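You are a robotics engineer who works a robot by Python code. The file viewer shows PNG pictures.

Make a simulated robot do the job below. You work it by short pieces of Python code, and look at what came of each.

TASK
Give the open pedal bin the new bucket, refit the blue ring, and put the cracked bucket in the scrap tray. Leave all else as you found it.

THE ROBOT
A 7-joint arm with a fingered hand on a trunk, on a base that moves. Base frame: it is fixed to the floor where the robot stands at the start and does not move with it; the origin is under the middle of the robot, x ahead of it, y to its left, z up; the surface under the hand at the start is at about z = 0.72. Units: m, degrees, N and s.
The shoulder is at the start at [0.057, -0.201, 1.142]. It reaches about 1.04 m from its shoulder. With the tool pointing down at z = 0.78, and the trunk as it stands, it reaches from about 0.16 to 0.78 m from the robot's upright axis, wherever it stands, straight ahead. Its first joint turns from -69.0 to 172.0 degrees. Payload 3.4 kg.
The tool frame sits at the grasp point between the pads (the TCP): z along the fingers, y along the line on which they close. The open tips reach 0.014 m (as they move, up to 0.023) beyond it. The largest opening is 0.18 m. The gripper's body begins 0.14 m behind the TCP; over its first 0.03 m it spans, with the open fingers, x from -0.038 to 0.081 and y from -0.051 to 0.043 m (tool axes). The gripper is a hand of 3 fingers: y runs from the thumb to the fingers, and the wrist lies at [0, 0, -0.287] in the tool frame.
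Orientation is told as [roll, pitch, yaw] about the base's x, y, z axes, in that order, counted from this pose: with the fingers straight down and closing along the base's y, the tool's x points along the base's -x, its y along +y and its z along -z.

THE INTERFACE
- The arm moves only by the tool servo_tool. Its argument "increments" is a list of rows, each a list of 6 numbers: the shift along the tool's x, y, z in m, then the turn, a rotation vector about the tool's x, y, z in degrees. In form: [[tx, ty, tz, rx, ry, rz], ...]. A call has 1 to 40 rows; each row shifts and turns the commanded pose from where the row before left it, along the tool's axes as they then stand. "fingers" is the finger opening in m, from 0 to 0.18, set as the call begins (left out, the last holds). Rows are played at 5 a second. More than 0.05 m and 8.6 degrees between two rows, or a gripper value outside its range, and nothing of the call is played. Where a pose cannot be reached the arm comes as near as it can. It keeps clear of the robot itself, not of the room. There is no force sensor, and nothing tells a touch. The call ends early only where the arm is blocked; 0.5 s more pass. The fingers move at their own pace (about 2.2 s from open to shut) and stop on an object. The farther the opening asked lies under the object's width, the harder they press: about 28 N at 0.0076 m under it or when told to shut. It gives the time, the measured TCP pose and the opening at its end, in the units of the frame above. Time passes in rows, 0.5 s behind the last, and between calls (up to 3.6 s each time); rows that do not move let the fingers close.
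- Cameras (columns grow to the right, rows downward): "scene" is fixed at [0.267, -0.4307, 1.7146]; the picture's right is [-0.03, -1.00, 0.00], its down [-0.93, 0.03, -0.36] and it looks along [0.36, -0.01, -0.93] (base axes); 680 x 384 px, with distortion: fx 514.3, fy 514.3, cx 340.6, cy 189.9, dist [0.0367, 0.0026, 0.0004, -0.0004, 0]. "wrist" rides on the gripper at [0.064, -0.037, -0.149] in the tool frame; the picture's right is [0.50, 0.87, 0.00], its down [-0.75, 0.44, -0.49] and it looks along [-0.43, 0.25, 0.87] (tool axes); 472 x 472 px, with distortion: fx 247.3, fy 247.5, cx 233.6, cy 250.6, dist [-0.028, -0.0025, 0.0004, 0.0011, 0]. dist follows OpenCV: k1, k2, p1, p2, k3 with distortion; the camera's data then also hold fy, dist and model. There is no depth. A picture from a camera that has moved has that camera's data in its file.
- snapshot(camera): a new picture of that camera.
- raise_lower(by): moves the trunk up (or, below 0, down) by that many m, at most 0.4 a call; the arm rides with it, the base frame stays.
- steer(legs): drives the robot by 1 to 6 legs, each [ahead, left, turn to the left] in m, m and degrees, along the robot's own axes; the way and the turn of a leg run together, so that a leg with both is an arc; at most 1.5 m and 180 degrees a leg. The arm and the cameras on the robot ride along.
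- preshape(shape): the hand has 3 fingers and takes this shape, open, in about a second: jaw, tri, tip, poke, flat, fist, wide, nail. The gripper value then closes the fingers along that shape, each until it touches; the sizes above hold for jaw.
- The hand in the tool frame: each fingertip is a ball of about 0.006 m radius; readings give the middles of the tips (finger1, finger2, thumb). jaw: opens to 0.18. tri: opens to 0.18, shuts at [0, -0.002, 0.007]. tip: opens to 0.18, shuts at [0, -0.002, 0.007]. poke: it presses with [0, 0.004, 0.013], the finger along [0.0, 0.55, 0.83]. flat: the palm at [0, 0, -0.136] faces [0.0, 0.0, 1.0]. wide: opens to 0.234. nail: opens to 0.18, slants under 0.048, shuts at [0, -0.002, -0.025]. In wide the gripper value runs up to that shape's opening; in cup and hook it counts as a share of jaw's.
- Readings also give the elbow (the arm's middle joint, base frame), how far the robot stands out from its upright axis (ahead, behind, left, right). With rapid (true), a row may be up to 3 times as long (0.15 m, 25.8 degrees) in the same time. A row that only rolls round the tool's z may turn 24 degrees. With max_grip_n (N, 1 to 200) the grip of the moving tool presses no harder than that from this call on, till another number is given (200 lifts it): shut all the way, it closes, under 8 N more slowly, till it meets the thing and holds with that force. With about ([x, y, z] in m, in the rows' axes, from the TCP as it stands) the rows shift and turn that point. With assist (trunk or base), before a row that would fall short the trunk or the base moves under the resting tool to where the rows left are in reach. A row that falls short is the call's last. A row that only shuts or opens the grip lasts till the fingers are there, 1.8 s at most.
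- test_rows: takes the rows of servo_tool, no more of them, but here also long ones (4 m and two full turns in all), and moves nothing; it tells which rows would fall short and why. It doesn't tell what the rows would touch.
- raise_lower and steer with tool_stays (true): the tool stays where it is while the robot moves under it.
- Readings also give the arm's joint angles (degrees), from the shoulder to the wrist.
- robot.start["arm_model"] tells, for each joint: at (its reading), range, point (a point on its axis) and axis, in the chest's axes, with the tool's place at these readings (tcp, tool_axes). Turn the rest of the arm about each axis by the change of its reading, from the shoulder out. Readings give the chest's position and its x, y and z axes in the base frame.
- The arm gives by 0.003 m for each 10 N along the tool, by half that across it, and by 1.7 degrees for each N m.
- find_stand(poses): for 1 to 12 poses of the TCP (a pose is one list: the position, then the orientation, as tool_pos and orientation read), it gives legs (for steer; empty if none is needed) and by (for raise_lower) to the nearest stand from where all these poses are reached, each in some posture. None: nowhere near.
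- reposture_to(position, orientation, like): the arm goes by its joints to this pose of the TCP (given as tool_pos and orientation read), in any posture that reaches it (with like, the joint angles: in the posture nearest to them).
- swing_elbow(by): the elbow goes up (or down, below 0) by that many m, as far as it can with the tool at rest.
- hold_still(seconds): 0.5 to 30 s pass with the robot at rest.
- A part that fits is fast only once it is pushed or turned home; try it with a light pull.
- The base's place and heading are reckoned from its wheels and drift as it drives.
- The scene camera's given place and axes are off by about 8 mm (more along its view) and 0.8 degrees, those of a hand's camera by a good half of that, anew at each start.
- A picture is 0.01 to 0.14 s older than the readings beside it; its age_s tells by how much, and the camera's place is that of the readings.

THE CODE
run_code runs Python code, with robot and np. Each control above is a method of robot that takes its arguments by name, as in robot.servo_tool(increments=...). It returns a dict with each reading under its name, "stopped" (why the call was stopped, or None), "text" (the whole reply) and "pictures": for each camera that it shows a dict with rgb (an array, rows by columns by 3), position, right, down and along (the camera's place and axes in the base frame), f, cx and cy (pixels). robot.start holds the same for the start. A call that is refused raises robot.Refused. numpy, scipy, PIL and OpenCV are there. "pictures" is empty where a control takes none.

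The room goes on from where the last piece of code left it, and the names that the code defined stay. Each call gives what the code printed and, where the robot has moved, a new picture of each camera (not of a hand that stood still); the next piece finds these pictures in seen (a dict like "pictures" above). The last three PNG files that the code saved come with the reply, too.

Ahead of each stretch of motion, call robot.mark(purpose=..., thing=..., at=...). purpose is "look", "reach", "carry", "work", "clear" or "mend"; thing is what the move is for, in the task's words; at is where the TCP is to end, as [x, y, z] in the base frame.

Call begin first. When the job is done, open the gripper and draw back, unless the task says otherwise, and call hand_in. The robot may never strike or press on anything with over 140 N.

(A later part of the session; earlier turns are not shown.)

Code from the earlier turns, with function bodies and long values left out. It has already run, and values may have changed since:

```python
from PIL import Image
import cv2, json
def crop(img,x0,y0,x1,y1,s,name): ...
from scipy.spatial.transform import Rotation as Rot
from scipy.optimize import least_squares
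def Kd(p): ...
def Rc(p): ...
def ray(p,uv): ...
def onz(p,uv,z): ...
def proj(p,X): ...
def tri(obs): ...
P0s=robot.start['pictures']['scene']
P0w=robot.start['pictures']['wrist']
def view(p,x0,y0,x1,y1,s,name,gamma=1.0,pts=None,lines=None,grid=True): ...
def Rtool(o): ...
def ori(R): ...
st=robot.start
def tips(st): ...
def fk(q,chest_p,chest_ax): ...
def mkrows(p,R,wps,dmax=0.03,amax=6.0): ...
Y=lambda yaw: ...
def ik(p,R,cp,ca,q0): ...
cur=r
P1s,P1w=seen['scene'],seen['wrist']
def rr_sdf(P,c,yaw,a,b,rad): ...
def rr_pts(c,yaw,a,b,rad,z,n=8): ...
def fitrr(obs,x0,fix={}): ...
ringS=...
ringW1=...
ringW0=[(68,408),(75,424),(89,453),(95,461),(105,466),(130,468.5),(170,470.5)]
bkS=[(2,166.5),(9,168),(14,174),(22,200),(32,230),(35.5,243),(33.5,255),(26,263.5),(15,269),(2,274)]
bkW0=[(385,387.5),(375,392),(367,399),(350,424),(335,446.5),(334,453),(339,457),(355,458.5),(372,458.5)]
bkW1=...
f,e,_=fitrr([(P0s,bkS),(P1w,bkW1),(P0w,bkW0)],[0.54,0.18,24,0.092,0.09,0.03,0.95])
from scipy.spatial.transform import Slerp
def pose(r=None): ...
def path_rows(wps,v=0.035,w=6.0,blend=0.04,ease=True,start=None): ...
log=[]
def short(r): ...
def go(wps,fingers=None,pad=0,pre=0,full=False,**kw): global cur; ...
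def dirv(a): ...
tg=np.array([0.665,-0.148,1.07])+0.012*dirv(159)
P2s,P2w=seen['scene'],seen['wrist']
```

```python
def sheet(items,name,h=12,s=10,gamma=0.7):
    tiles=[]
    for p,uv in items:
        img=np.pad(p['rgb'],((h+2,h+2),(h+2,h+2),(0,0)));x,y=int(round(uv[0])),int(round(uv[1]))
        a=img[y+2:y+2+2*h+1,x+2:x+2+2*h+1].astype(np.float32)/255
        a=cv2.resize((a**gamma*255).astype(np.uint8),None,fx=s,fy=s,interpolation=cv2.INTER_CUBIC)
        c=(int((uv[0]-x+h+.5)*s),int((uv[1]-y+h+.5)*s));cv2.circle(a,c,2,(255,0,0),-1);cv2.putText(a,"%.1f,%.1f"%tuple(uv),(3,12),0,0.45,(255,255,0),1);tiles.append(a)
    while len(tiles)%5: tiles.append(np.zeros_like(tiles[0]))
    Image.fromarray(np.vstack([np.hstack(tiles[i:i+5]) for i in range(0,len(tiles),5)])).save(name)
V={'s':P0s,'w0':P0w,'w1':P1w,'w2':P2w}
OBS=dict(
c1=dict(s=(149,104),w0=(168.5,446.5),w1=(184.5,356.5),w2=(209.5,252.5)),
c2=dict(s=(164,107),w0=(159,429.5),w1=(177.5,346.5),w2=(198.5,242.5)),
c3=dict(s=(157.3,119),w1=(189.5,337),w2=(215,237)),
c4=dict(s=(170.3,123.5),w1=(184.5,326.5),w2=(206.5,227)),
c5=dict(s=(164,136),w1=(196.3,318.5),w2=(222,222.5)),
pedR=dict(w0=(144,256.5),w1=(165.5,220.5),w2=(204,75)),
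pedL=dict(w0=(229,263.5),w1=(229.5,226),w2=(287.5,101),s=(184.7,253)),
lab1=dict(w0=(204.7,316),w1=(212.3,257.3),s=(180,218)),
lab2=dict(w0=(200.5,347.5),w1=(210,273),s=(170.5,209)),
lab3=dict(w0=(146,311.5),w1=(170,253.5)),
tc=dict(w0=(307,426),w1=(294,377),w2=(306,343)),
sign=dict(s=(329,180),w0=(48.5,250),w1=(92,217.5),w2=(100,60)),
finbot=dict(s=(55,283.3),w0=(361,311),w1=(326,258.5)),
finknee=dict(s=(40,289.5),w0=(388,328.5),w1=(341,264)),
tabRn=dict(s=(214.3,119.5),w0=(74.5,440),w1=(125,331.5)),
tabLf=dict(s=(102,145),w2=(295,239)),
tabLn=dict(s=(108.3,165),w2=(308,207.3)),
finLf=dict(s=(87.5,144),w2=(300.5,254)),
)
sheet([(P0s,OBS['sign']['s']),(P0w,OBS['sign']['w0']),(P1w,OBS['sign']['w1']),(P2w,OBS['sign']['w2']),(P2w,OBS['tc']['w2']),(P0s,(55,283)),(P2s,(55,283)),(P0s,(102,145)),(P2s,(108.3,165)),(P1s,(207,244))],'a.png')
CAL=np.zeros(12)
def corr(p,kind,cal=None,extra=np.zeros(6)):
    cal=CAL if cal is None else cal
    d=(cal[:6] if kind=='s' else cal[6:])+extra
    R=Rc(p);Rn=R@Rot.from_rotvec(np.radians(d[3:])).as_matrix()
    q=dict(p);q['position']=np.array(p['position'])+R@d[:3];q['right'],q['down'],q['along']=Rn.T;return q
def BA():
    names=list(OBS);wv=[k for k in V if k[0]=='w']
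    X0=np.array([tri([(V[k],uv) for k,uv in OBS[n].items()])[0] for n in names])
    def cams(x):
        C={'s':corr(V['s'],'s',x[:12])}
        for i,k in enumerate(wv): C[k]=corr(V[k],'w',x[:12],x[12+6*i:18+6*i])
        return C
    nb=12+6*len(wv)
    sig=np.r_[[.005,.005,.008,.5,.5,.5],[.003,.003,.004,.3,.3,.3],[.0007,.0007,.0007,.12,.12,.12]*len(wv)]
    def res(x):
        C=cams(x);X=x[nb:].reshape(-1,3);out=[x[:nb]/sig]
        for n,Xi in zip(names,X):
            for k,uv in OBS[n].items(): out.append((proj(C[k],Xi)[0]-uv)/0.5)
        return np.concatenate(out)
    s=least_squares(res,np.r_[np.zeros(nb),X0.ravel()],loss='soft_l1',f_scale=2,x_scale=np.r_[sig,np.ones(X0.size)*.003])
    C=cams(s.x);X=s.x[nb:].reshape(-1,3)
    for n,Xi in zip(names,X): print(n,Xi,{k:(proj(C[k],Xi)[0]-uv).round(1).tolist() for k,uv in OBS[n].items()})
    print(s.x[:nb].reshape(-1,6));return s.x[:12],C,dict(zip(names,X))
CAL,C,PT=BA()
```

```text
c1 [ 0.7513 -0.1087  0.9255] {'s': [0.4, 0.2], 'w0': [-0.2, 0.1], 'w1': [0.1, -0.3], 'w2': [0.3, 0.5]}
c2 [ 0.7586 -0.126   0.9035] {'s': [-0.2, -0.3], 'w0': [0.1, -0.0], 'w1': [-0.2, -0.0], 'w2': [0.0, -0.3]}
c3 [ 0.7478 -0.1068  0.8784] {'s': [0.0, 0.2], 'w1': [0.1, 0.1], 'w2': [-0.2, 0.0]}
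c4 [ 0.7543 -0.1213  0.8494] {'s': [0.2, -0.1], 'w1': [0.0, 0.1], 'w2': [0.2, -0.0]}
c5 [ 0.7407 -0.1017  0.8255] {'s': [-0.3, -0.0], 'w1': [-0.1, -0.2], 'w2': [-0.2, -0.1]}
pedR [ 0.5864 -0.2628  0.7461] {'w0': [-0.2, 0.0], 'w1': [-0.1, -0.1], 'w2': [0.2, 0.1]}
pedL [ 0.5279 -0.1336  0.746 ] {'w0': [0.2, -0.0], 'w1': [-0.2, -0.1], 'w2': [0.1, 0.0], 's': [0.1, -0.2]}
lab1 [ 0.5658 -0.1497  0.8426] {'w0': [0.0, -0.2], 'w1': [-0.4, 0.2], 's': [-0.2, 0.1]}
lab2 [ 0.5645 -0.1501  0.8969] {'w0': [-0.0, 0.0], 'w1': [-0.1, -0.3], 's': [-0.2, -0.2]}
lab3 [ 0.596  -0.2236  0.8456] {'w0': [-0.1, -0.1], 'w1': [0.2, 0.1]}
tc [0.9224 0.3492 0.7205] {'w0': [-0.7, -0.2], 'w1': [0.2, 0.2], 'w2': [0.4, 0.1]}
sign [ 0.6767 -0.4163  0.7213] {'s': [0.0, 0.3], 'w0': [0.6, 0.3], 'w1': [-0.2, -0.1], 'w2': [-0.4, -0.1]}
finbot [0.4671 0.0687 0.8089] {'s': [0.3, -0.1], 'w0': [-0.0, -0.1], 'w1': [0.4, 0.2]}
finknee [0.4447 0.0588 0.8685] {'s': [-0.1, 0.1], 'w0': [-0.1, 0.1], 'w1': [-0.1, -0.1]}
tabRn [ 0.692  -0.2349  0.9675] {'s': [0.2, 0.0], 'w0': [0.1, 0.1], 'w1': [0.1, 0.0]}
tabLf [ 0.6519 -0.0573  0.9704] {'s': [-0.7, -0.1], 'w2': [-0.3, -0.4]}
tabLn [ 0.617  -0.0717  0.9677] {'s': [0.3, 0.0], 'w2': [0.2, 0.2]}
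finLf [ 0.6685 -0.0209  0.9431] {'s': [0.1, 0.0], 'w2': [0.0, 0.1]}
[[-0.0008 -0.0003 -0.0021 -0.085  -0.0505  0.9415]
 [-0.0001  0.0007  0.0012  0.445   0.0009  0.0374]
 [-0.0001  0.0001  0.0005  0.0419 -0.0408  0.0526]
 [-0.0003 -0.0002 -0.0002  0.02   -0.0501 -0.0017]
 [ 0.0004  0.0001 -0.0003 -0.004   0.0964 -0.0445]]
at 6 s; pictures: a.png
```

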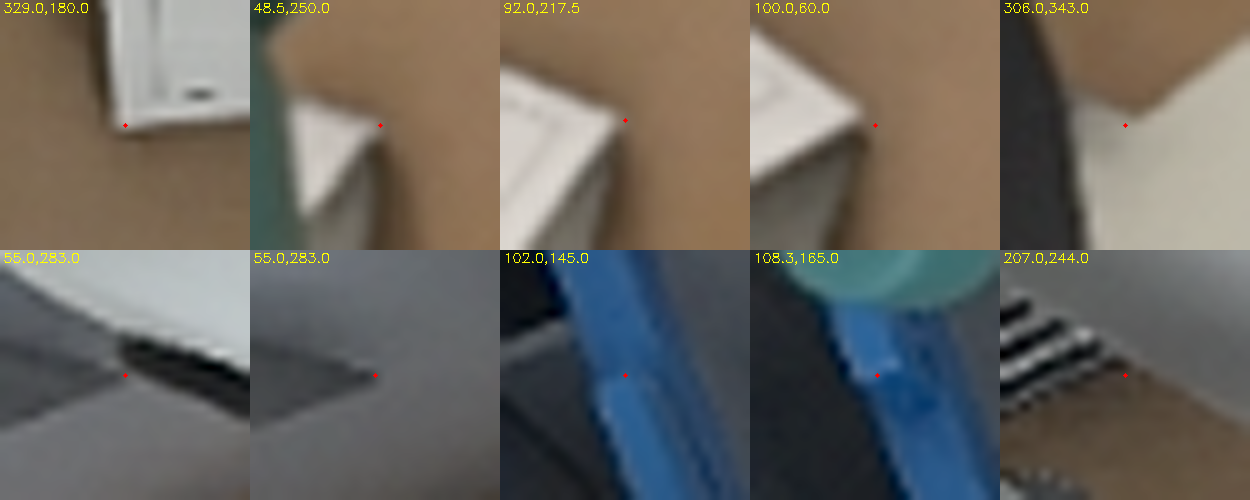

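```python
OBS['sign']=dict(s=(328.3,180.6),w0=(48.7,250),w1=(91.8,217.3),w2=(99.2,59.3));OBS['tc']['w2']=(307.2,342.4);OBS['tabLf']['s']=(101.3,144.8);OBS['tabLn']['s']=(108,164.6)
CAL,C,PT=BA()
ringW2=[(143,113),(141,130),(139.5,155),(135,210),(133.5,226),(136,240),(144,251),(157,258),(180,263),(220,271.5),(250,277.5),(260,278),(272,275),(283,267),(290,253),(312,199),(326.5,158),(326,147),(321,136),(312,128.5),(290,121.5),(260,112),(220,100),(185,89.5),(175,88.3),(163,91.5),(150,101)]
ringS2=[(112,175),(117,190),(121,197),(127,201)]
fo,e,_=fitrr([(C['s'],ringS+ringS2),(C['w1'],ringW1),(C['w0'],ringW0),(C['w2'],ringW2)],[0.665,-0.149,24,0.092,0.096,0.03,0.957]);print('ring outer',fo,e)
innW2=[(154.5,120),(152,140),(150,160),(145,210),(144,226),(146,236),(315.5,160),(315,151),(287,240),(280,257)]
innS=[(113,110),(180,83.5),(201,93),(224,143),(101,130),(187,175),(218,162),(150,190),(118,175),(124,190)]
innW1=[(128.5,303),(131,322),(135,347),(233,308),(232.5,320)]
fi,e,_=fitrr([(C['s'],innS),(C['w2'],innW2+[(180,101),(220,113),(260,125),(295,135)]),(C['w1'],innW1)],fo-[0,0,0,.009,.009,.009,0],fix={'z':fo[6]});print('ring inner',fi,e)
skW2=[(159,120),(155,160),(149.5,210),(148.5,225),(152,235),(163,243),(190,249),(230,258.5),(255,263.3),(265,262),(273,256),(282,234),(298,197),(310,162),(310.5,149)]
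skS=[(108,120),(118,115),(140,106),(180,90),(190,89),(197,93),(105,130),(112,155),(120,175)]
skW1=[(133,303),(136,325),(139,347),(144,354),(153,357),(180,359),(215,361)]
skW0=[(93,409),(98,425),(104,442),(112,447.5),(125,450),(170,452.5),(205,454)]
fs,e,_=fitrr([(C['s'],skS),(C['w2'],skW2),(C['w1'],skW1),(C['w0'],skW0)],fi-[0,0,0,0,0,0,.02]);print('skirt bottom',fs,e)
binW2=[(112.5,120),(111.5,150),(110,220),(114,240),(124,256),(140,265.5),(170,272),(250,289),(270,291),(290,286),(304,276),(318,249),(336,213),(349,157),(345,145),(337,134),(323,126),(290,116),(255,105),(200,88.5),(165,80),(150,79.5),(135,84),(123,94),(115,108)]
binS=[(76.5,128),(78,140),(88,168),(97,188),(106,198),(120,202),(135,199),(170,186),(215,165),(230,156),(238,143),(238,131),(228,107),(214,81),(205,71)]
fb,e,_=fitrr([(C['s'],binS),(C['w2'],binW2)],[0.665,-0.149,24,0.1,0.12,0.04,0.972]);print('bin inner',fb,e)
fk_,e,_=fitrr([(C['s'],bkS),(C['w1'],bkW1),(C['w0'],bkW0)],[0.54,0.18,24,0.092,0.09,0.03,0.95]);print('new bucket',fk_,e)
def ol(p,f,col): return (proj(p,rr_pts(f[:2],*f[2:])),col)
view(C['w2'],95,60,365,300,4.5,'a.png',0.55,lines=[ol(C['w2'],fo,(255,255,0)),ol(C['w2'],fi,(255,0,0)),ol(C['w2'],fs,(0,255,0)),ol(C['w2'],fb,(255,0,255))])
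view(C['s'],0,50,280,290,4.5,'b.png',0.55,lines=[ol(C['s'],fo,(255,255,0)),ol(C['s'],fi,(255,0,0)),ol(C['s'],fs,(0,255,0)),ol(C['s'],fb,(255,0,255)),ol(C['s'],fk_,(255,0,255))])
```

```text
c1 [ 0.7517 -0.1089  0.9266] {'s': [0.4, 0.2], 'w0': [-0.2, 0.1], 'w1': [0.1, -0.2], 'w2': [0.3, 0.5]}
c2 [ 0.759  -0.1262  0.9046] {'s': [-0.2, -0.3], 'w0': [0.2, -0.1], 'w1': [-0.2, 0.0], 'w2': [0.0, -0.3]}
c3 [ 0.7485 -0.1068  0.8791] {'s': [-0.0, 0.2], 'w1': [0.1, 0.1], 'w2': [-0.2, 0.0]}
c4 [ 0.755  -0.1213  0.8502] {'s': [0.2, -0.1], 'w1': [0.0, 0.1], 'w2': [0.1, -0.0]}
c5 [ 0.7415 -0.1017  0.8262] {'s': [-0.4, -0.0], 'w1': [-0.1, -0.2], 'w2': [-0.2, -0.1]}
pedR [ 0.5872 -0.2624  0.7467] {'w0': [-0.0, 0.0], 'w1': [0.0, -0.1], 'w2': [0.0, 0.0]}
pedL [ 0.529  -0.1334  0.7461] {'w0': [0.3, -0.1], 'w1': [-0.2, -0.0], 'w2': [-0.1, -0.1], 's': [-0.1, -0.2]}
lab1 [ 0.5666 -0.1498  0.8432] {'w0': [-0.0, -0.2], 'w1': [-0.4, 0.2], 's': [-0.4, 0.1]}
lab2 [ 0.5652 -0.1501  0.8975] {'w0': [-0.1, -0.0], 'w1': [-0.2, -0.3], 's': [-0.3, -0.2]}
lab3 [ 0.5966 -0.2236  0.8464] {'w0': [-0.1, -0.1], 'w1': [0.2, 0.1]}
tc [0.9173 0.3435 0.7265] {'w0': [-0.5, -0.1], 'w1': [0.3, 0.1], 'w2': [0.2, 0.0]}
sign [ 0.6761 -0.4157  0.7237] {'s': [0.3, 0.1], 'w0': [0.2, 0.3], 'w1': [-0.1, 0.0], 'w2': [0.1, -0.1]}
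finbot [0.4677 0.0678 0.8104] {'s': [0.2, -0.1], 'w0': [-0.0, -0.1], 'w1': [0.4, 0.2]}
finknee [0.4452 0.0581 0.8697] {'s': [-0.2, 0.1], 'w0': [-0.1, 0.1], 'w1': [-0.1, -0.2]}
tabRn [ 0.6924 -0.235   0.9683] {'s': [0.2, 0.1], 'w0': [0.1, 0.1], 'w1': [-0.0, 0.1]}
tabLf [ 0.6527 -0.0569  0.9709] {'s': [-0.2, -0.1], 'w2': [-0.1, -0.1]}
tabLn [ 0.6178 -0.0721  0.9694] {'s': [0.5, 0.0], 'w2': [0.2, 0.2]}
finLf [ 0.6695 -0.0206  0.9429] {'s': [0.0, 0.0], 'w2': [0.0, 0.0]}
[[-0.0006  0.     -0.0021 -0.0031 -0.0581  0.9226]
 [-0.0003  0.0009  0.0013  0.3555 -0.0288  0.0772]
 [-0.0001  0.0001  0.0004  0.0136 -0.038   0.0327]
 [-0.0003 -0.0002 -0.0002  0.0293 -0.0374 -0.0324]
 [ 0.0004  0.0001 -0.0002  0.0063  0.0731  0.012 ]]
ring outer [ 0.6737 -0.145  24.4021  0.0939  0.096   0.035   0.9533] 0.9474437191142633
ring inner [ 0.6728 -0.1447 24.3696  0.0832  0.085   0.0253  0.9533] 1.407780073746699
skirt bottom [ 0.6729 -0.1448 24.3239  0.0827  0.0846  0.0257  0.9359] 0.9745040696048661
bin inner [ 0.6742 -0.1439 24.6141  0.0985  0.1179  0.0498  0.9707] 0.9460041205020081
new bucket [ 0.5275  0.1454 24.747   0.0912  0.0879  0.0292  0.9358] 0.610058189456356
at 6 s; pictures: a.png, b.png
```

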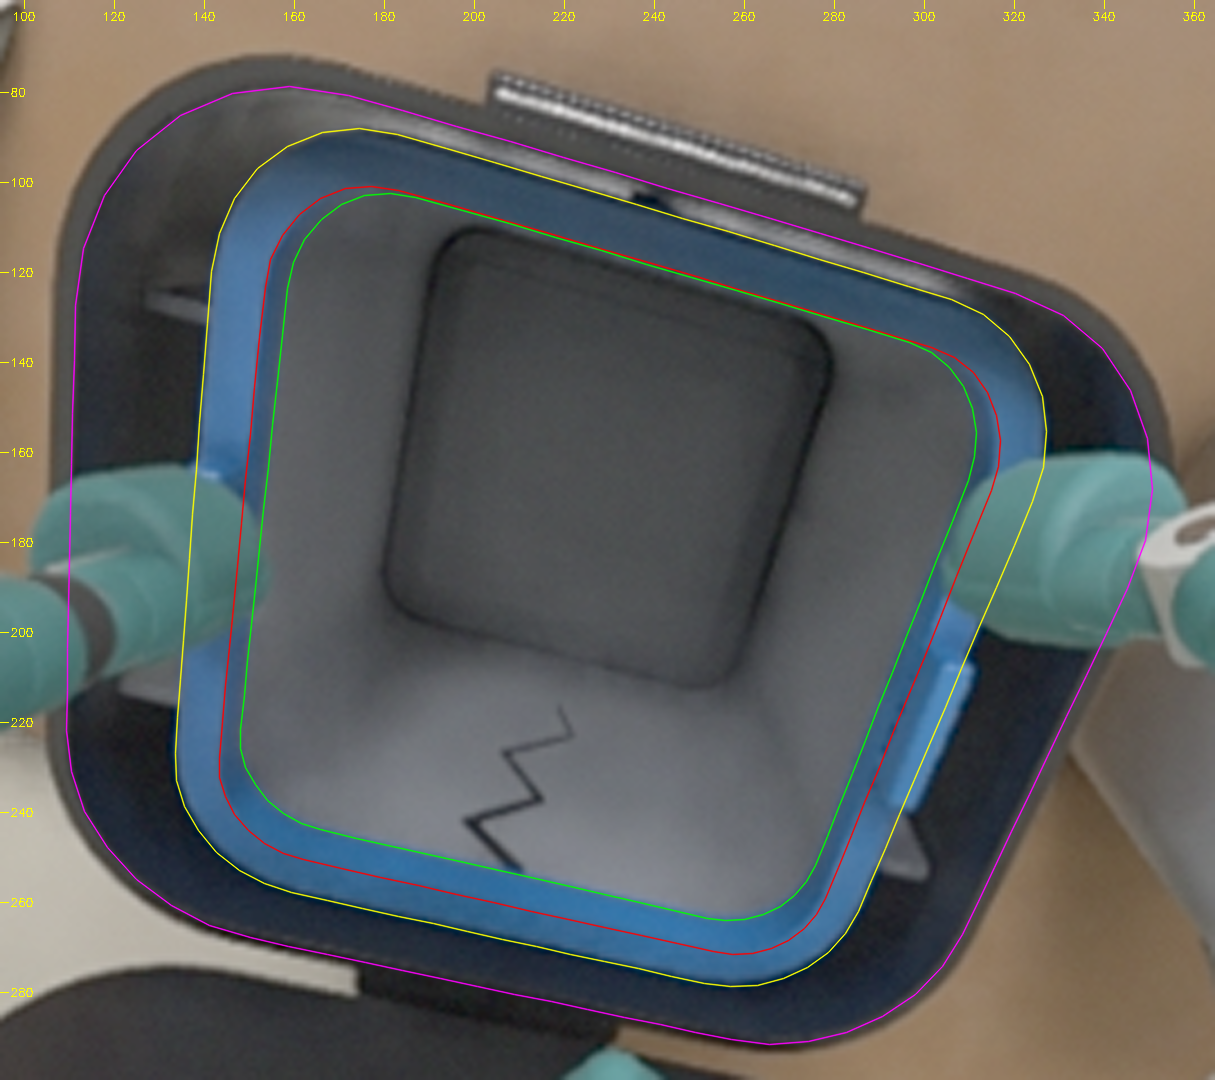

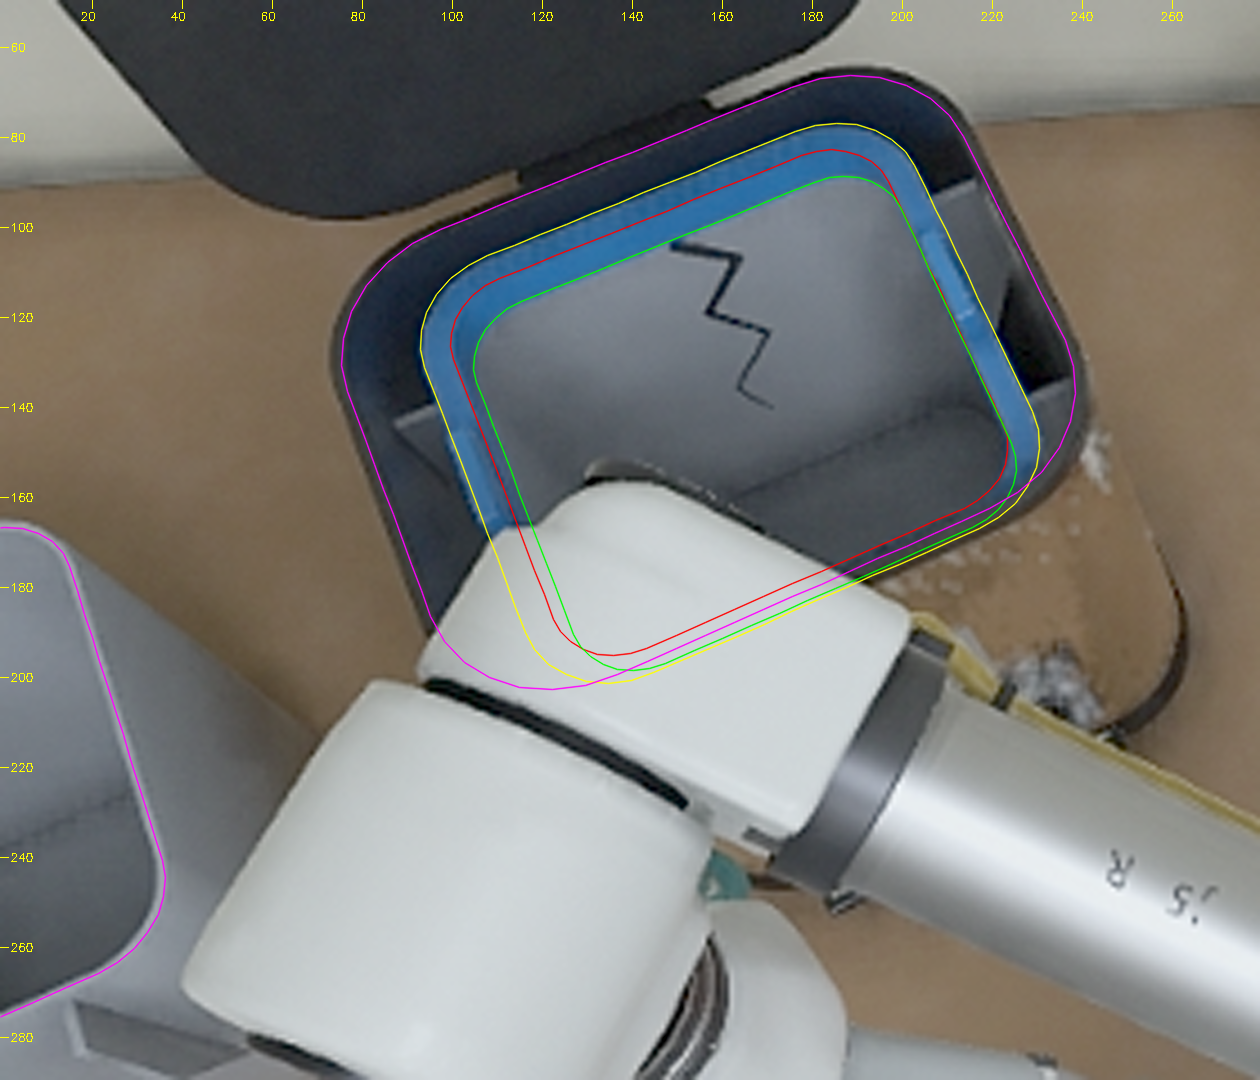

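```python
p,Rt=pose()
for nm,a,b in [('apex',(121,150),(304.5,187)),('baseinner',(110,142.5),(330,195)),('dip',(102.8,146),(361,177)),('pip',(84.5,127.5),(437,216)),('basec',(106.5,151),(343,178))]:
    X,e=tri([(C['s'],a),(C['w2'],b)]);t=(X-p)@Rt;print(nm,t,'r',np.hypot(t[0],t[1]).round(4),np.round(e,4))
def solve_grip(f,k,psi0,off,rho,free_yaw=False):
    # f: inner rounded rect; k: index of the finger in the corner (0 thumb,1 finger2,2 finger1)
    ang=np.array([-90,30,150.])
    from scipy.optimize import minimize
    def cons(x):
        P=np.array([np.r_[x[:2],0]+(x[2]+off)*dirv(a+x[3]) for a in ang]);return -(rr_sdf(P,f[:2],*f[2:6])+rho)*100
    cs=[{'type':'ineq','fun':cons}]
    x0=np.r_[f[:2]+0.012*dirv(ang[k]+psi0)[:2],0.07,psi0]
    s=minimize(lambda x:-x[2]*100,x0,constraints=cs,method='SLSQP',bounds=[(None,None)]*3+[(psi0-10,psi0+10) if free_yaw else (psi0,psi0)],options=dict(ftol=1e-10,maxiter=500))
    return s.x[:2],'width',round(2*(s.x[2]-0.006),4),'yaw',round(s.x[3],2),'shift',s.x[:2]-f[:2]
RING=np.array([0.6732,-0.1448,24.4,0.083,0.085,0.0255,0.9533])
for off,rho in [(0,0.006),(0.007,0.0135)]:
    print(solve_grip(RING,2,9.4,off,rho),solve_grip(RING,2,9.4,off,rho,True))
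```

```text
apex [0.0473 0.0284 0.0267] r 0.0552 [0.0014 0.0014]
baseinner [ 0.0544  0.0283 -0.0122] r 0.0613 [0.0019 0.0019]
dip [ 0.0692  0.0284 -0.0304] r 0.0748 [0. 0.]
pip [ 0.069   0.028  -0.0811] r 0.0744 [0.0002 0.0002]
basec [ 0.065   0.0326 -0.0082] r 0.0727 [0.0004 0.0004]
(array([ 0.6612, -0.1418]), 'width', np.float64(0.1675), 'yaw', np.float64(9.4), 'shift', array([-0.012,  0.003])) (array([ 0.6598, -0.1474]), 'width', np.float64(0.1693), 'yaw', np.float64(-0.6), 'shift', array([-0.0134, -0.0026]))
(array([ 0.6611, -0.1418]), 'width', np.float64(0.1381), 'yaw', np.float64(9.4), 'shift', array([-0.0121,  0.003 ])) (array([ 0.6601, -0.147 ]), 'width', np.float64(0.1394), 'yaw', np.float64(-0.6), 'shift', array([-0.0131, -0.0022]))
at 6 s; pictures: none, as the robot has not moved
```

```python
G_ring=np.array([0.6612,-0.1418,0.945]);YG=9.4
robot.mark(purpose="reach",thing="blue ring",at=G_ring.tolist())
r=go([(G_ring+[0,0,0.06],Y(YG)),(G_ring,Y(YG))],v=0.025)
```

```text
8 rows
{'t': 8.3, 'tool_pos': [0.6585, -0.1407, 0.9435], 'orientation': [0.0, 0.0, 9.4], 'width': 0.1092, 'joint angles': [80.4, 28.1, -80.8, 60.9, -100.4, 89.3, 112.7], 'stopped': None}
tips [[0.0535, 0.0313, 0.0069], [-0.0527, 0.0312, 0.0069], [-0.0004, -0.061, 0.0068]] chest [0.0077, -0.0049, 1.3035]
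at 8 s; pictures: scene, wrist
```

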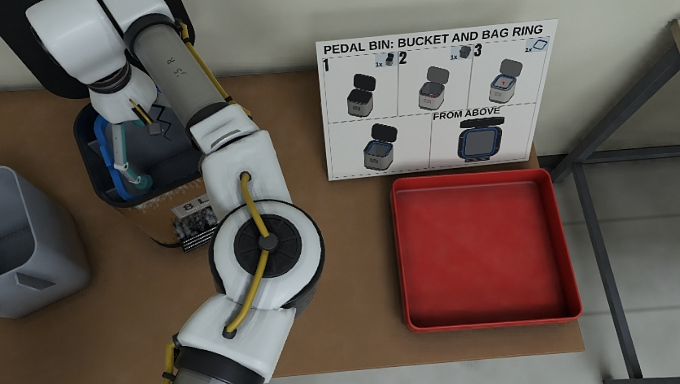

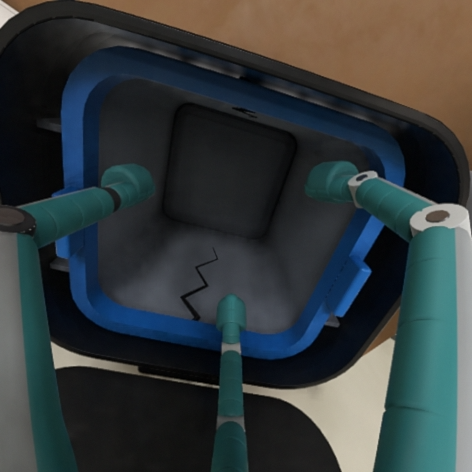

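```python
P3s,P3w=seen['scene'],seen['wrist'];r3=cur
c=corr(P3w,'w')
view(c,0,0,472,400,2.8,'a.png',0.55,lines=[ol(c,fo,(255,255,0)),ol(c,fi,(255,0,0)),ol(c,fs,(0,255,0)),ol(c,fb,(255,0,255))],pts=proj(c,np.r_[tips(cur),[PT[k] for k in ['c1','c2','c3','c4','c5','tabLf','tabLn']]]))
```

```text
at 8 s; pictures: a.png
```

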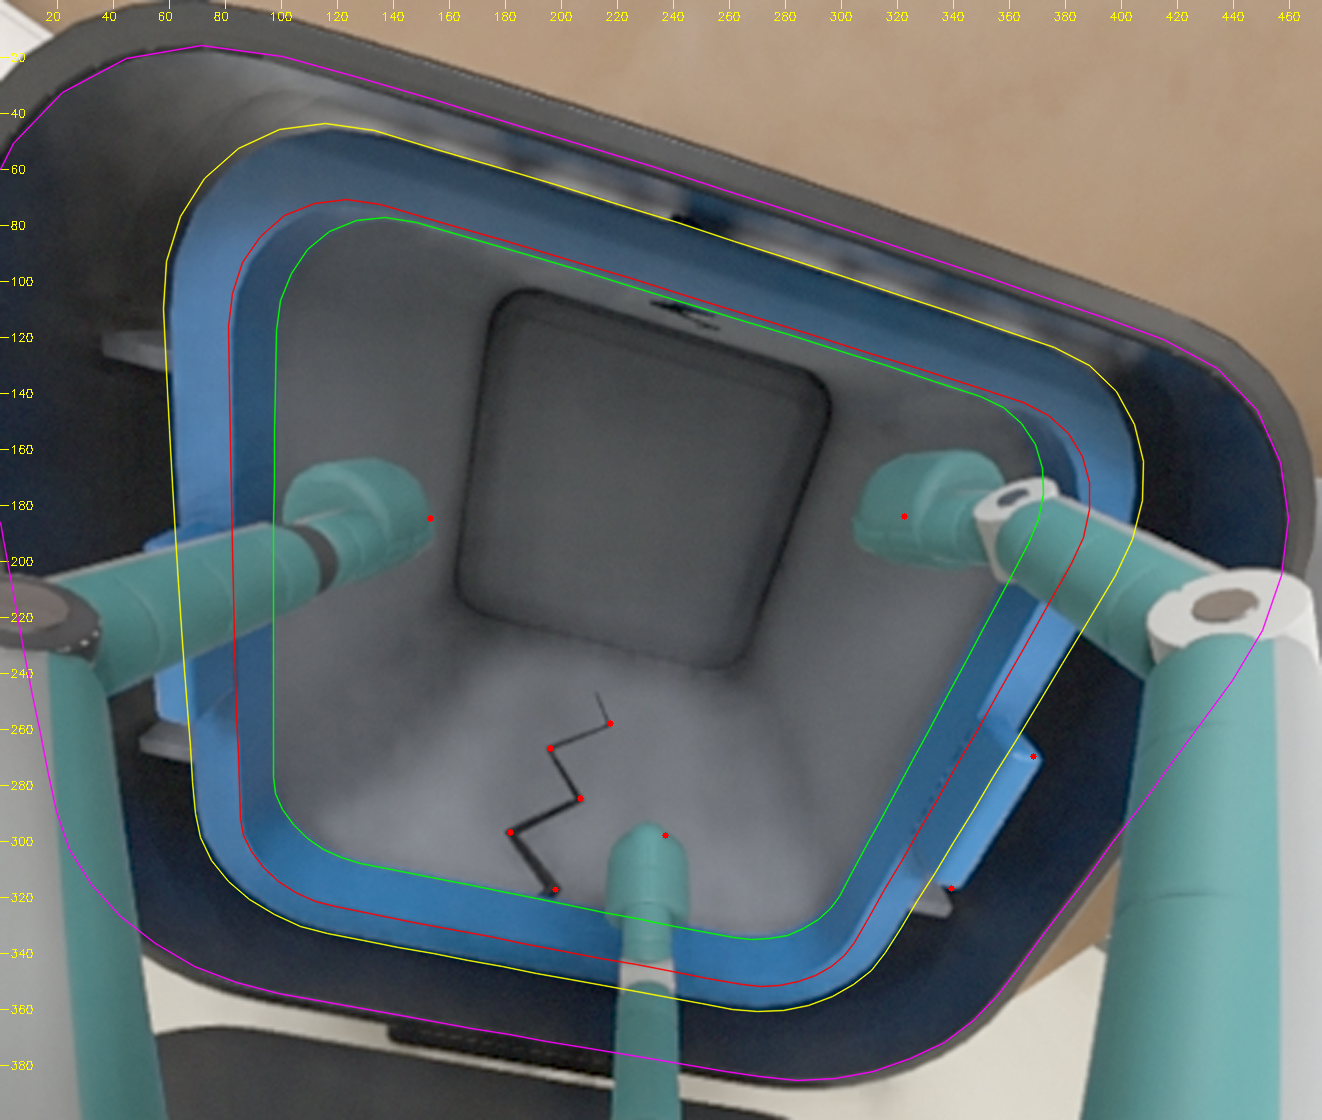

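```python
robot.mark(purpose="reach",thing="blue ring",at=[0.66,-0.1405,0.945])
r=go([([0.660,-0.1405,0.945],Y(YG))],fingers=0.144,pad=3,max_grip_n=20,full=True)
```

```text
4 rows
t: 9.1
tool_pos: [0.6626, -0.1415, 0.9449]
orientation: [0.0, 0.0, 9.4]
width: 0.1461
shape: jaw
fingertips: [[0.0676, 0.0394, 0.0079], [-0.0671, 0.0382, 0.008], [0.0007, -0.0796, 0.0083]]
joint angles: [80.5, 27.9, -80.8, 60.4, -100.4, 89.3, 112.4]
elbow: [0.3748, -0.3541, 1.2441]
joints allow a turn about the tool's z of: [60.0, -280.0]
trunk travel left (down, up): [-0.41, 0.132]
robot x, y, heading: [-0.0017, 0.0018, -0.1]
stands out: [0.742, 0.256, 0.239, 0.435]
chest position: [0.0076, -0.0049, 1.3035]
chest axes: [[0.9999, 0.0001, -0.0159], [0.0, 1.0, 0.0037], [0.0159, -0.0037, 0.9999]]
at 9 s; pictures: scene, wrist
```

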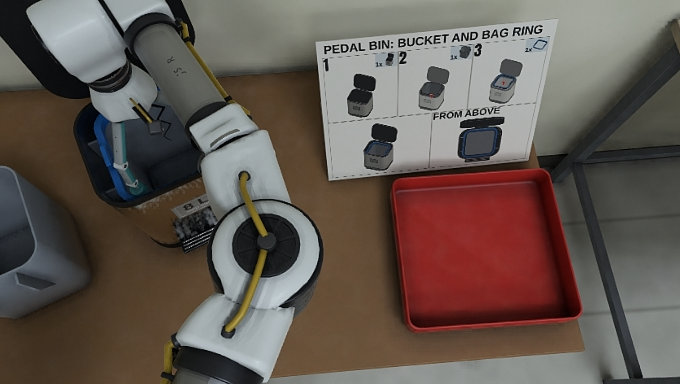

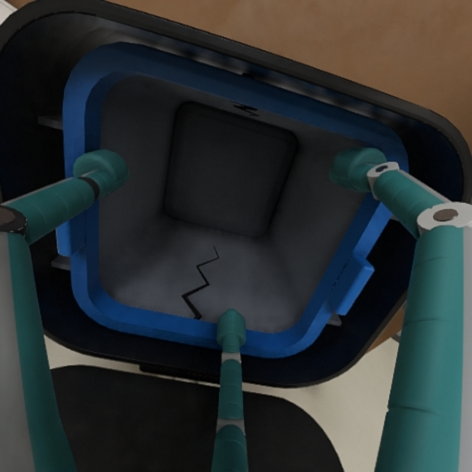

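```python
P4s,P4w=seen['scene'],seen['wrist'];r4=cur
c=corr(P4w,'w')
view(c,0,0,472,400,2.8,'a.png',0.5,lines=[ol(c,fi,(255,0,0)),ol(c,fs,(0,255,0))],pts=proj(c,np.r_[tips(cur),[PT[k] for k in ['c1','c2','c3','c4','c5','tabLf','tabLn']]]))
cs=corr(P4s,'s')
view(cs,70,90,220,220,8,'b.png',0.5,pts=proj(cs,tips(cur)))
```

```text
at 9 s; pictures: a.png, b.png
```

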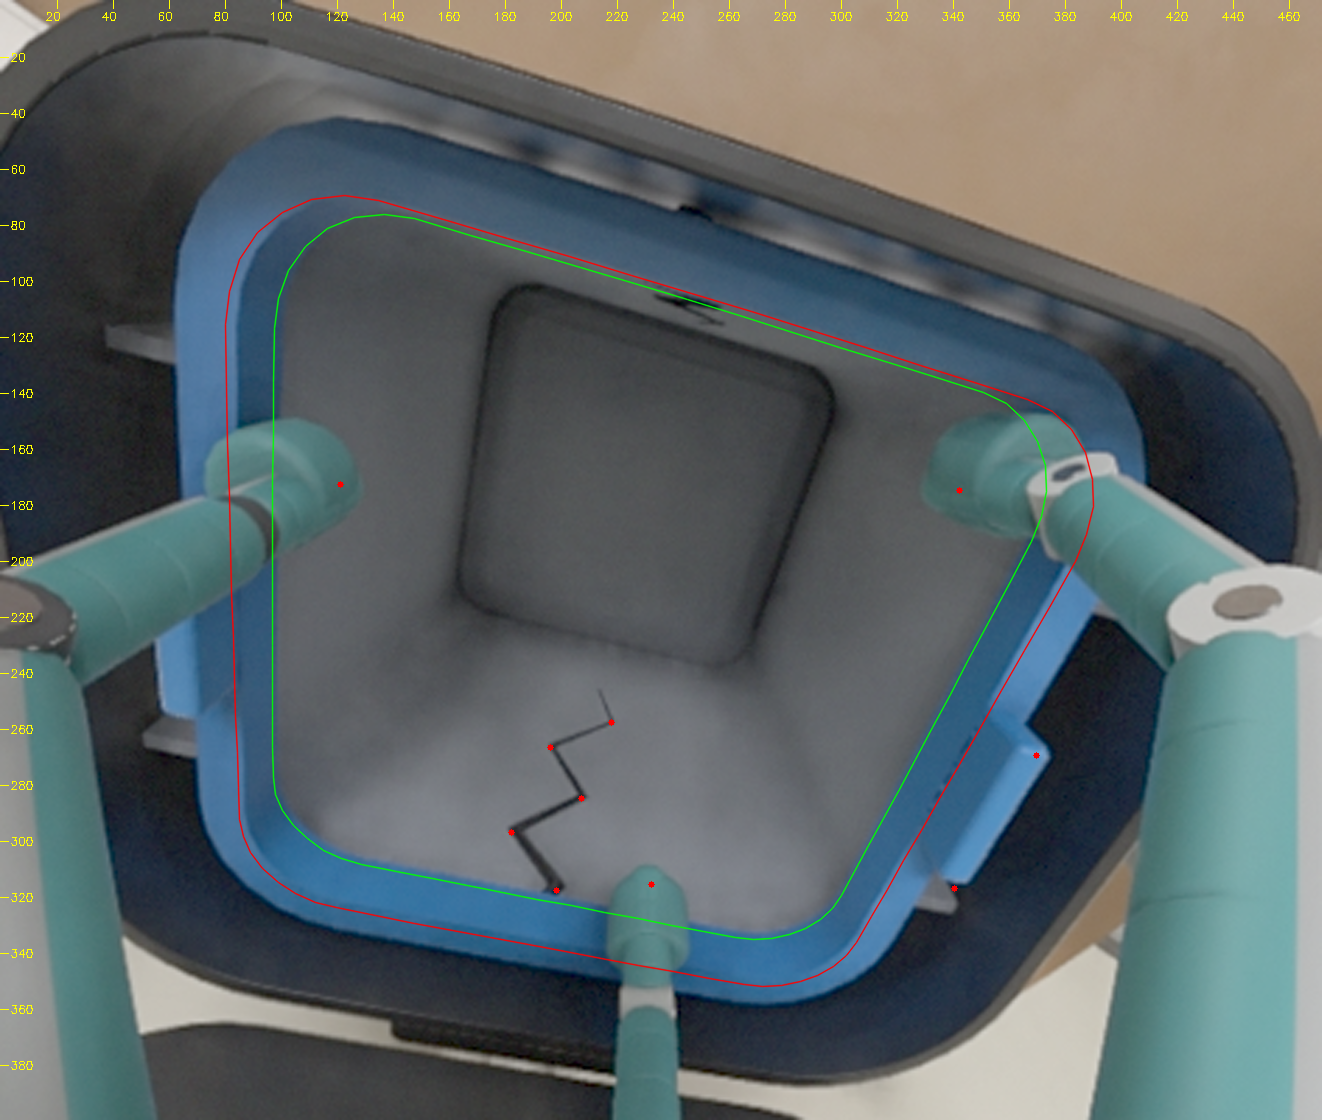

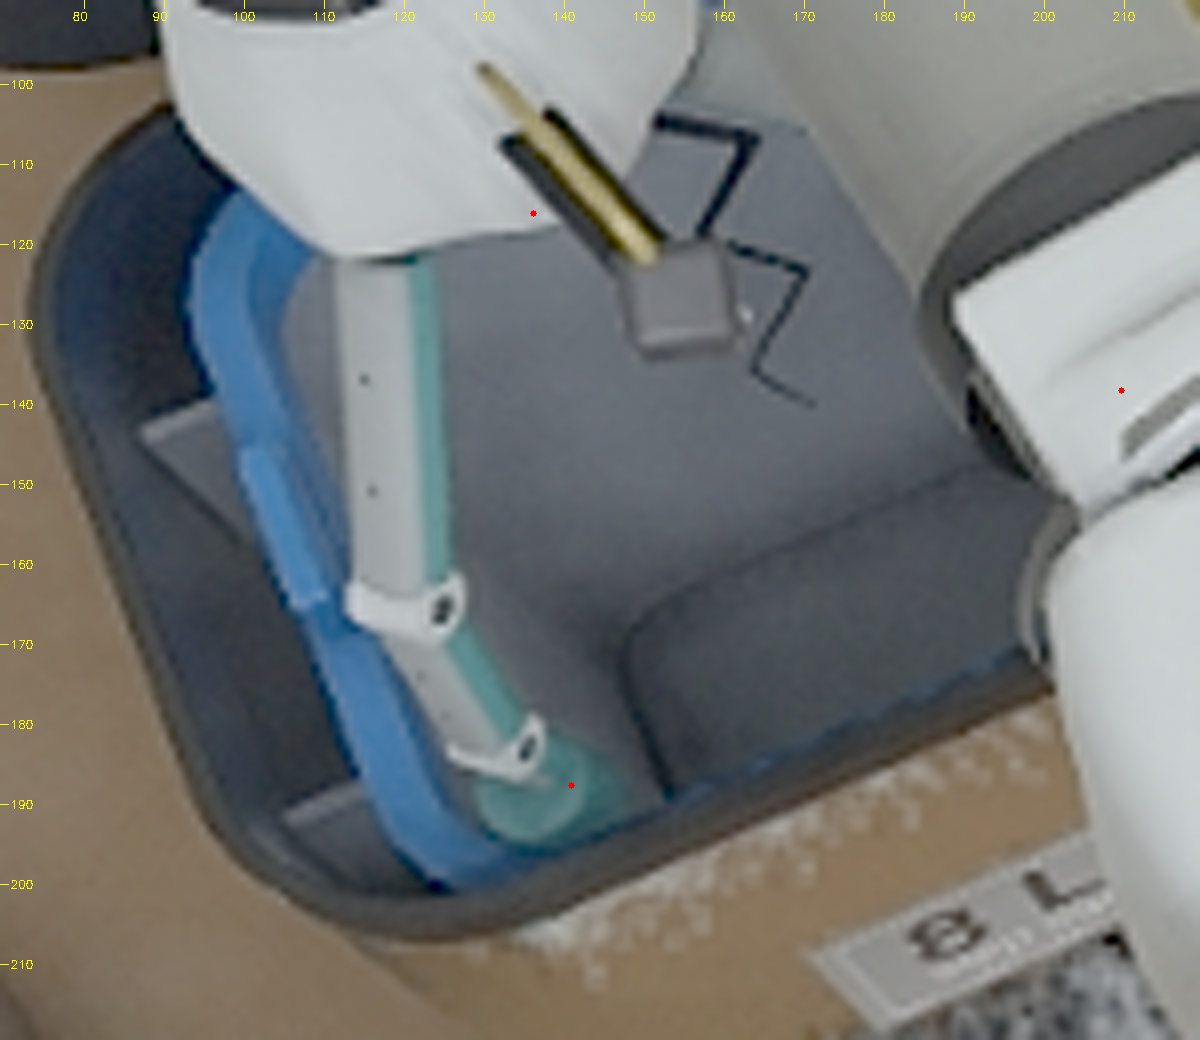

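```python
s=robot.snapshot(camera='wrist');print(s['text'])
r=go([],fingers=0.158,pad=2)
if r['width']>0.154:
    r=go([],fingers=0.172,pad=3)
```

```text
taken
2 rows
{'t': 9.9, 'tool_pos': [0.6626, -0.1414, 0.945], 'orientation': [0.0, 0.0, 9.4], 'width': 0.1596, 'joint angles': [80.5, 27.9, -80.8, 60.4, -100.4, 89.3, 112.4], 'stopped': None}
tips [[0.0737, 0.0416, 0.0085], [-0.0733, 0.042, 0.0081], [-0.0001, -0.0849, 0.0084]] chest [0.0076, -0.0048, 1.3035]
3 rows
{'t': 11.4, 'tool_pos': [0.662, -0.1404, 0.9449], 'orientation': [0.0, 0.0, 9.5], 'width': 0.1697, 'joint angles': [80.5, 27.9, -80.8, 60.4, -100.3, 89.3, 112.3], 'stopped': None}
tips [[0.0761, 0.0426, 0.0085], [-0.076, 0.0439, 0.0078], [-0.0004, -0.0889, 0.0077]] chest [0.0072, -0.0044, 1.3035]
at 11 s; pictures: scene, wrist
```

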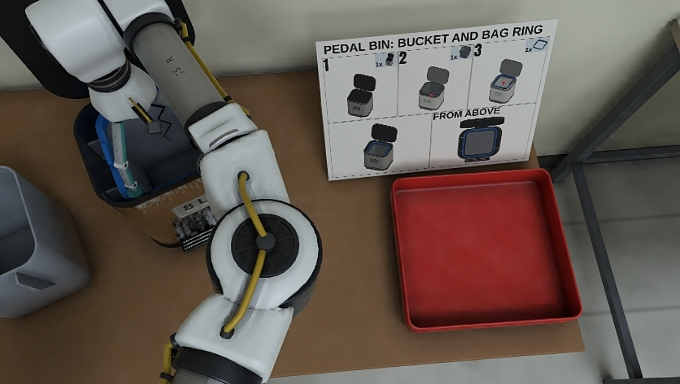

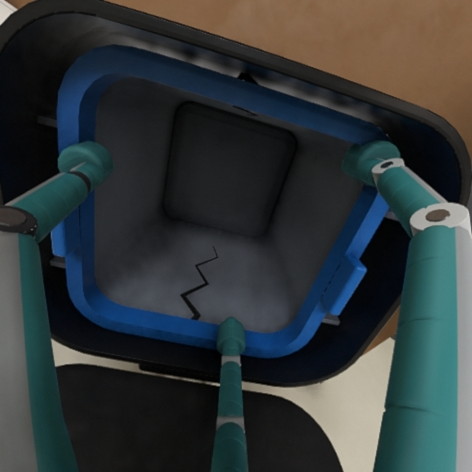

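```python
P5s,P5w=seen['scene'],seen['wrist'];r5=cur
c=corr(P5w,'w')
view(c,0,0,472,400,2.8,'a.png',0.5,lines=[ol(c,fo,(255,255,0)),ol(c,fi,(255,0,0)),ol(c,fs,(0,255,0))],pts=proj(c,np.r_[tips(cur),[PT[k] for k in ['c1','c2','c3','c4','c5','tabLf','tabLn']]]))
cs=corr(P5s,'s')
view(cs,70,90,220,220,8,'b.png',0.5,pts=proj(cs,tips(cur)))
print(rr_sdf(tips(cur),RING[:2],*RING[2:6]),tips(cur))
```

```text
[-0.0088 -0.0066 -0.0076] [[ 0.5799 -0.1109  0.9364]
 [ 0.7297 -0.0846  0.9371]
 [ 0.6771 -0.228   0.9372]]
at 11 s; pictures: a.png, b.png
```

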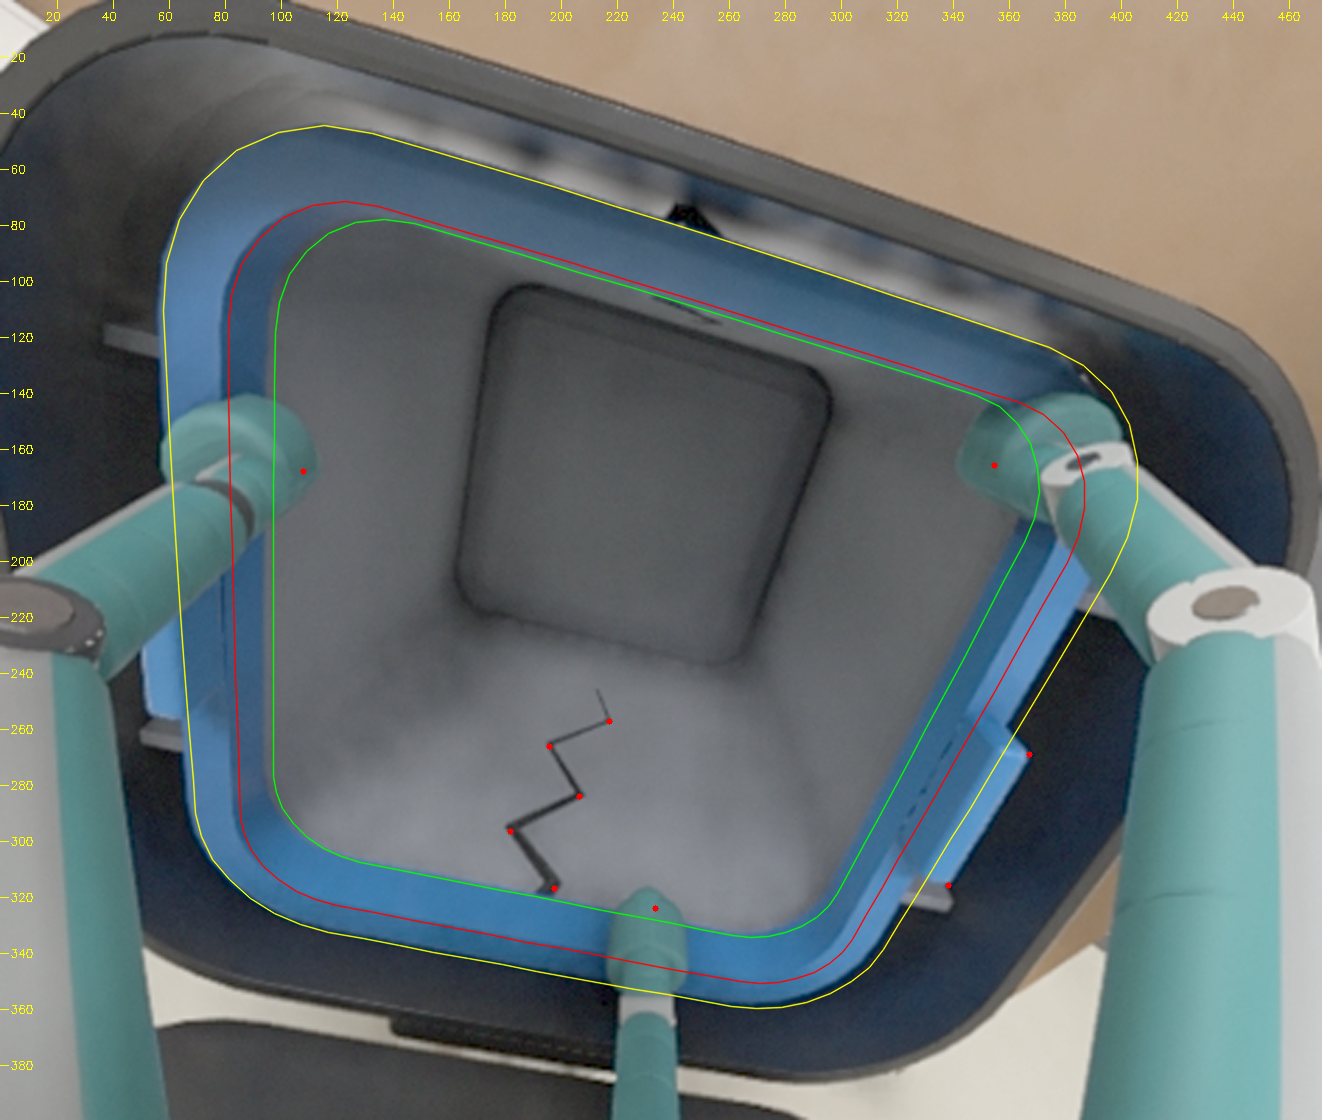

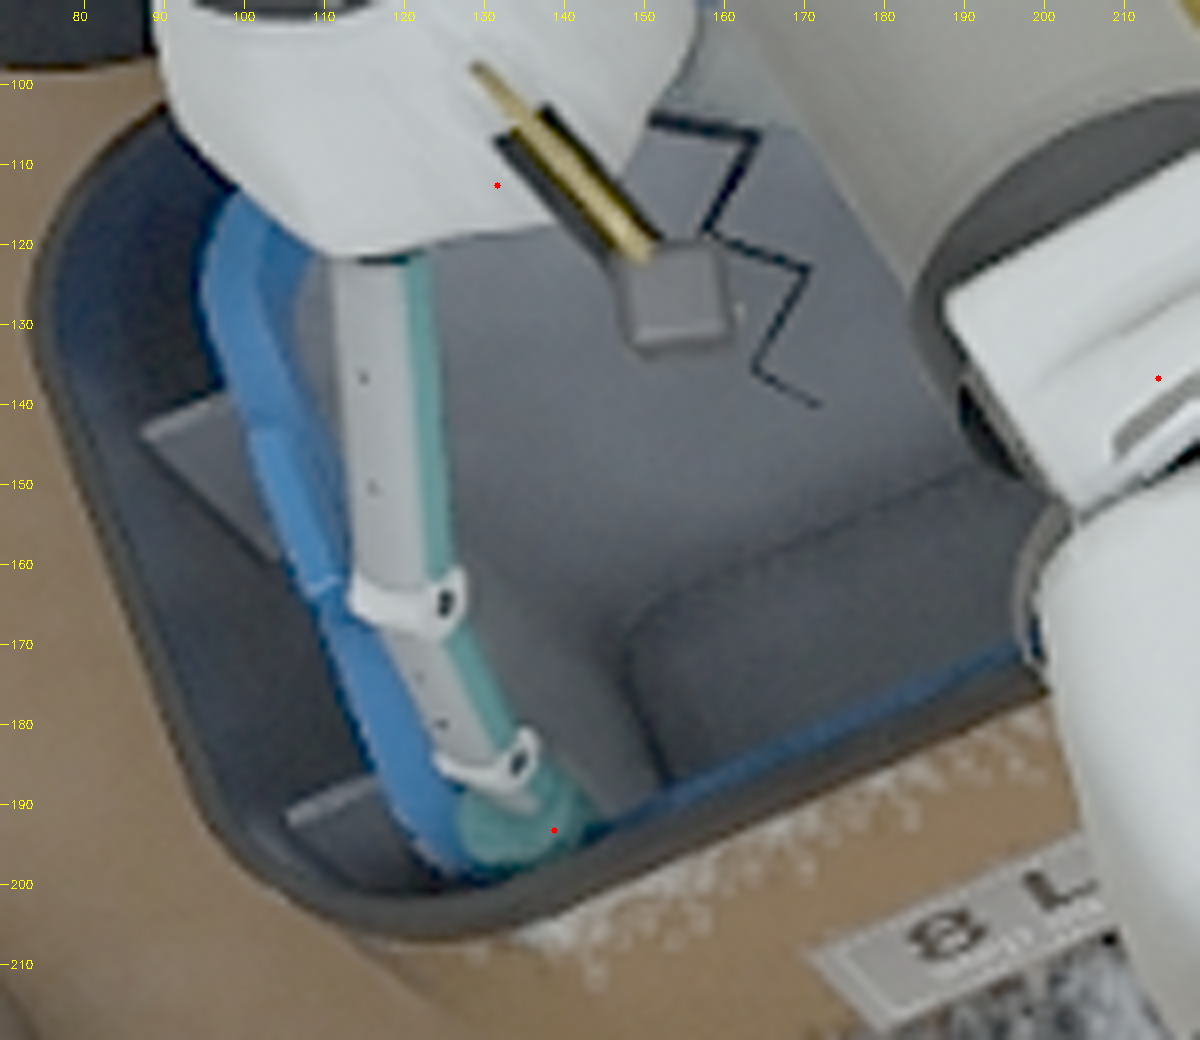

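```python
CMD=(np.array([0.6626,-0.1414,0.945]),Y(9.4))
def mv(wps,**kw):
    global CMD
    r=go(wps,start=CMD,**kw)
    if wps and not r['stopped']: CMD=(np.array(wps[-1][0],float),wps[-1][1])
    return r
def tcp_from(pw):
    # tool pose that belongs to a wrist picture
    Rw0=Rc(P0w);Rt0=Rtool(st['orientation']);A=Rt0.T@Rw0;t=Rt0.T@(P0w['position']-np.array(st['tool_pos']))
    R=Rc(pw)@A.T;return pw['position']-R@t,R
robot.mark(purpose="carry",thing="blue ring",at=[0.6615,-0.1405,1.01])
r=mv([([0.6615,-0.1405,1.01],Y(9.4))],v=0.014)
```

```text
7 rows
{'t': 13.5, 'tool_pos': [0.6619, -0.1404, 1.0095], 'orientation': [0.0, 0.0, 9.4], 'width': 0.1697, 'joint angles': [85.3, 28.1, -79.4, 61.4, -98.4, 94.7, 113.1], 'stopped': None}
tips [[0.0738, 0.0432, 0.0094], [-0.0768, 0.0443, 0.008], [0.0004, -0.0902, 0.0081]] chest [0.0077, -0.0049, 1.3034]
at 14 s; pictures: scene, wrist
```

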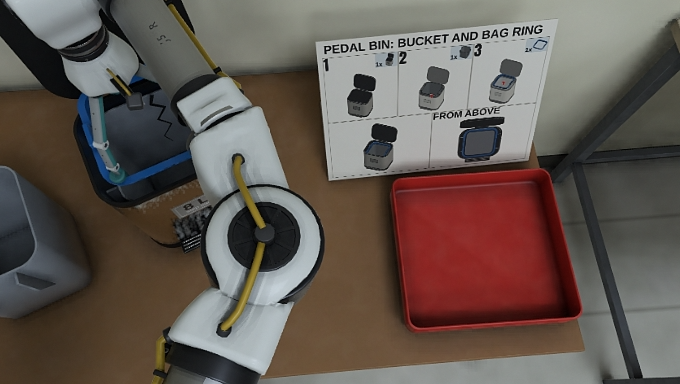

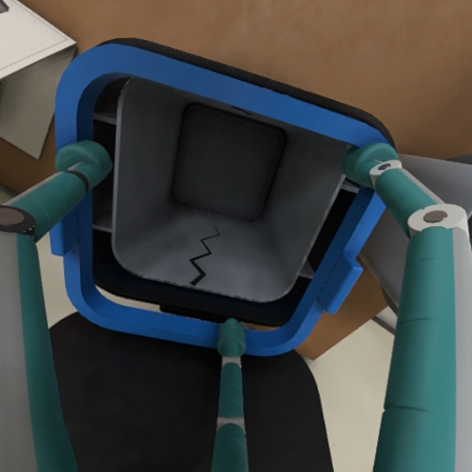

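```python
P6s,P6w=seen['scene'],seen['wrist'];r6=cur
PARK=np.array([0.445,-0.382,0.7375])
wps=[([0.48,-0.34,1.015],Y(9.4)),(PARK+[0,0,0.13],Y(9.4)),(PARK+[0,0,0.02],Y(9.4))]
t=robot.test_rows(increments=path_rows(wps+[(PARK,Y(9.4))],start=CMD));print(t['text'])
c=corr(P6w,'w')
view(c,40,20,420,380,3.2,'a.png',0.6)
if 'every row' in t['text']:
    robot.mark(purpose="carry",thing="blue ring",at=PARK.tolist())
    r=mv(wps,blend=0.06)
```

```text
every row is in reach
fingertips at the last pose, as now bent (base frame): [[0.365, -0.352, 0.728], [0.514, -0.325, 0.729], [0.46, -0.471, 0.73]]
18 rows
{'t': 17.7, 'tool_pos': [0.4433, -0.3825, 0.7572], 'orientation': [0.0, 0.0, 9.4], 'width': 0.173, 'joint angles': [58.2, 67.6, -86.6, 90.7, -104.0, 63.8, 106.6], 'stopped': None}
tips [[0.0801, 0.0462, 0.0058], [-0.0812, 0.0466, 0.0079], [-0.0002, -0.0937, 0.0068]] chest [0.0066, -0.008, 1.3053]
at 18 s; pictures: scene, wrist, a.png
```

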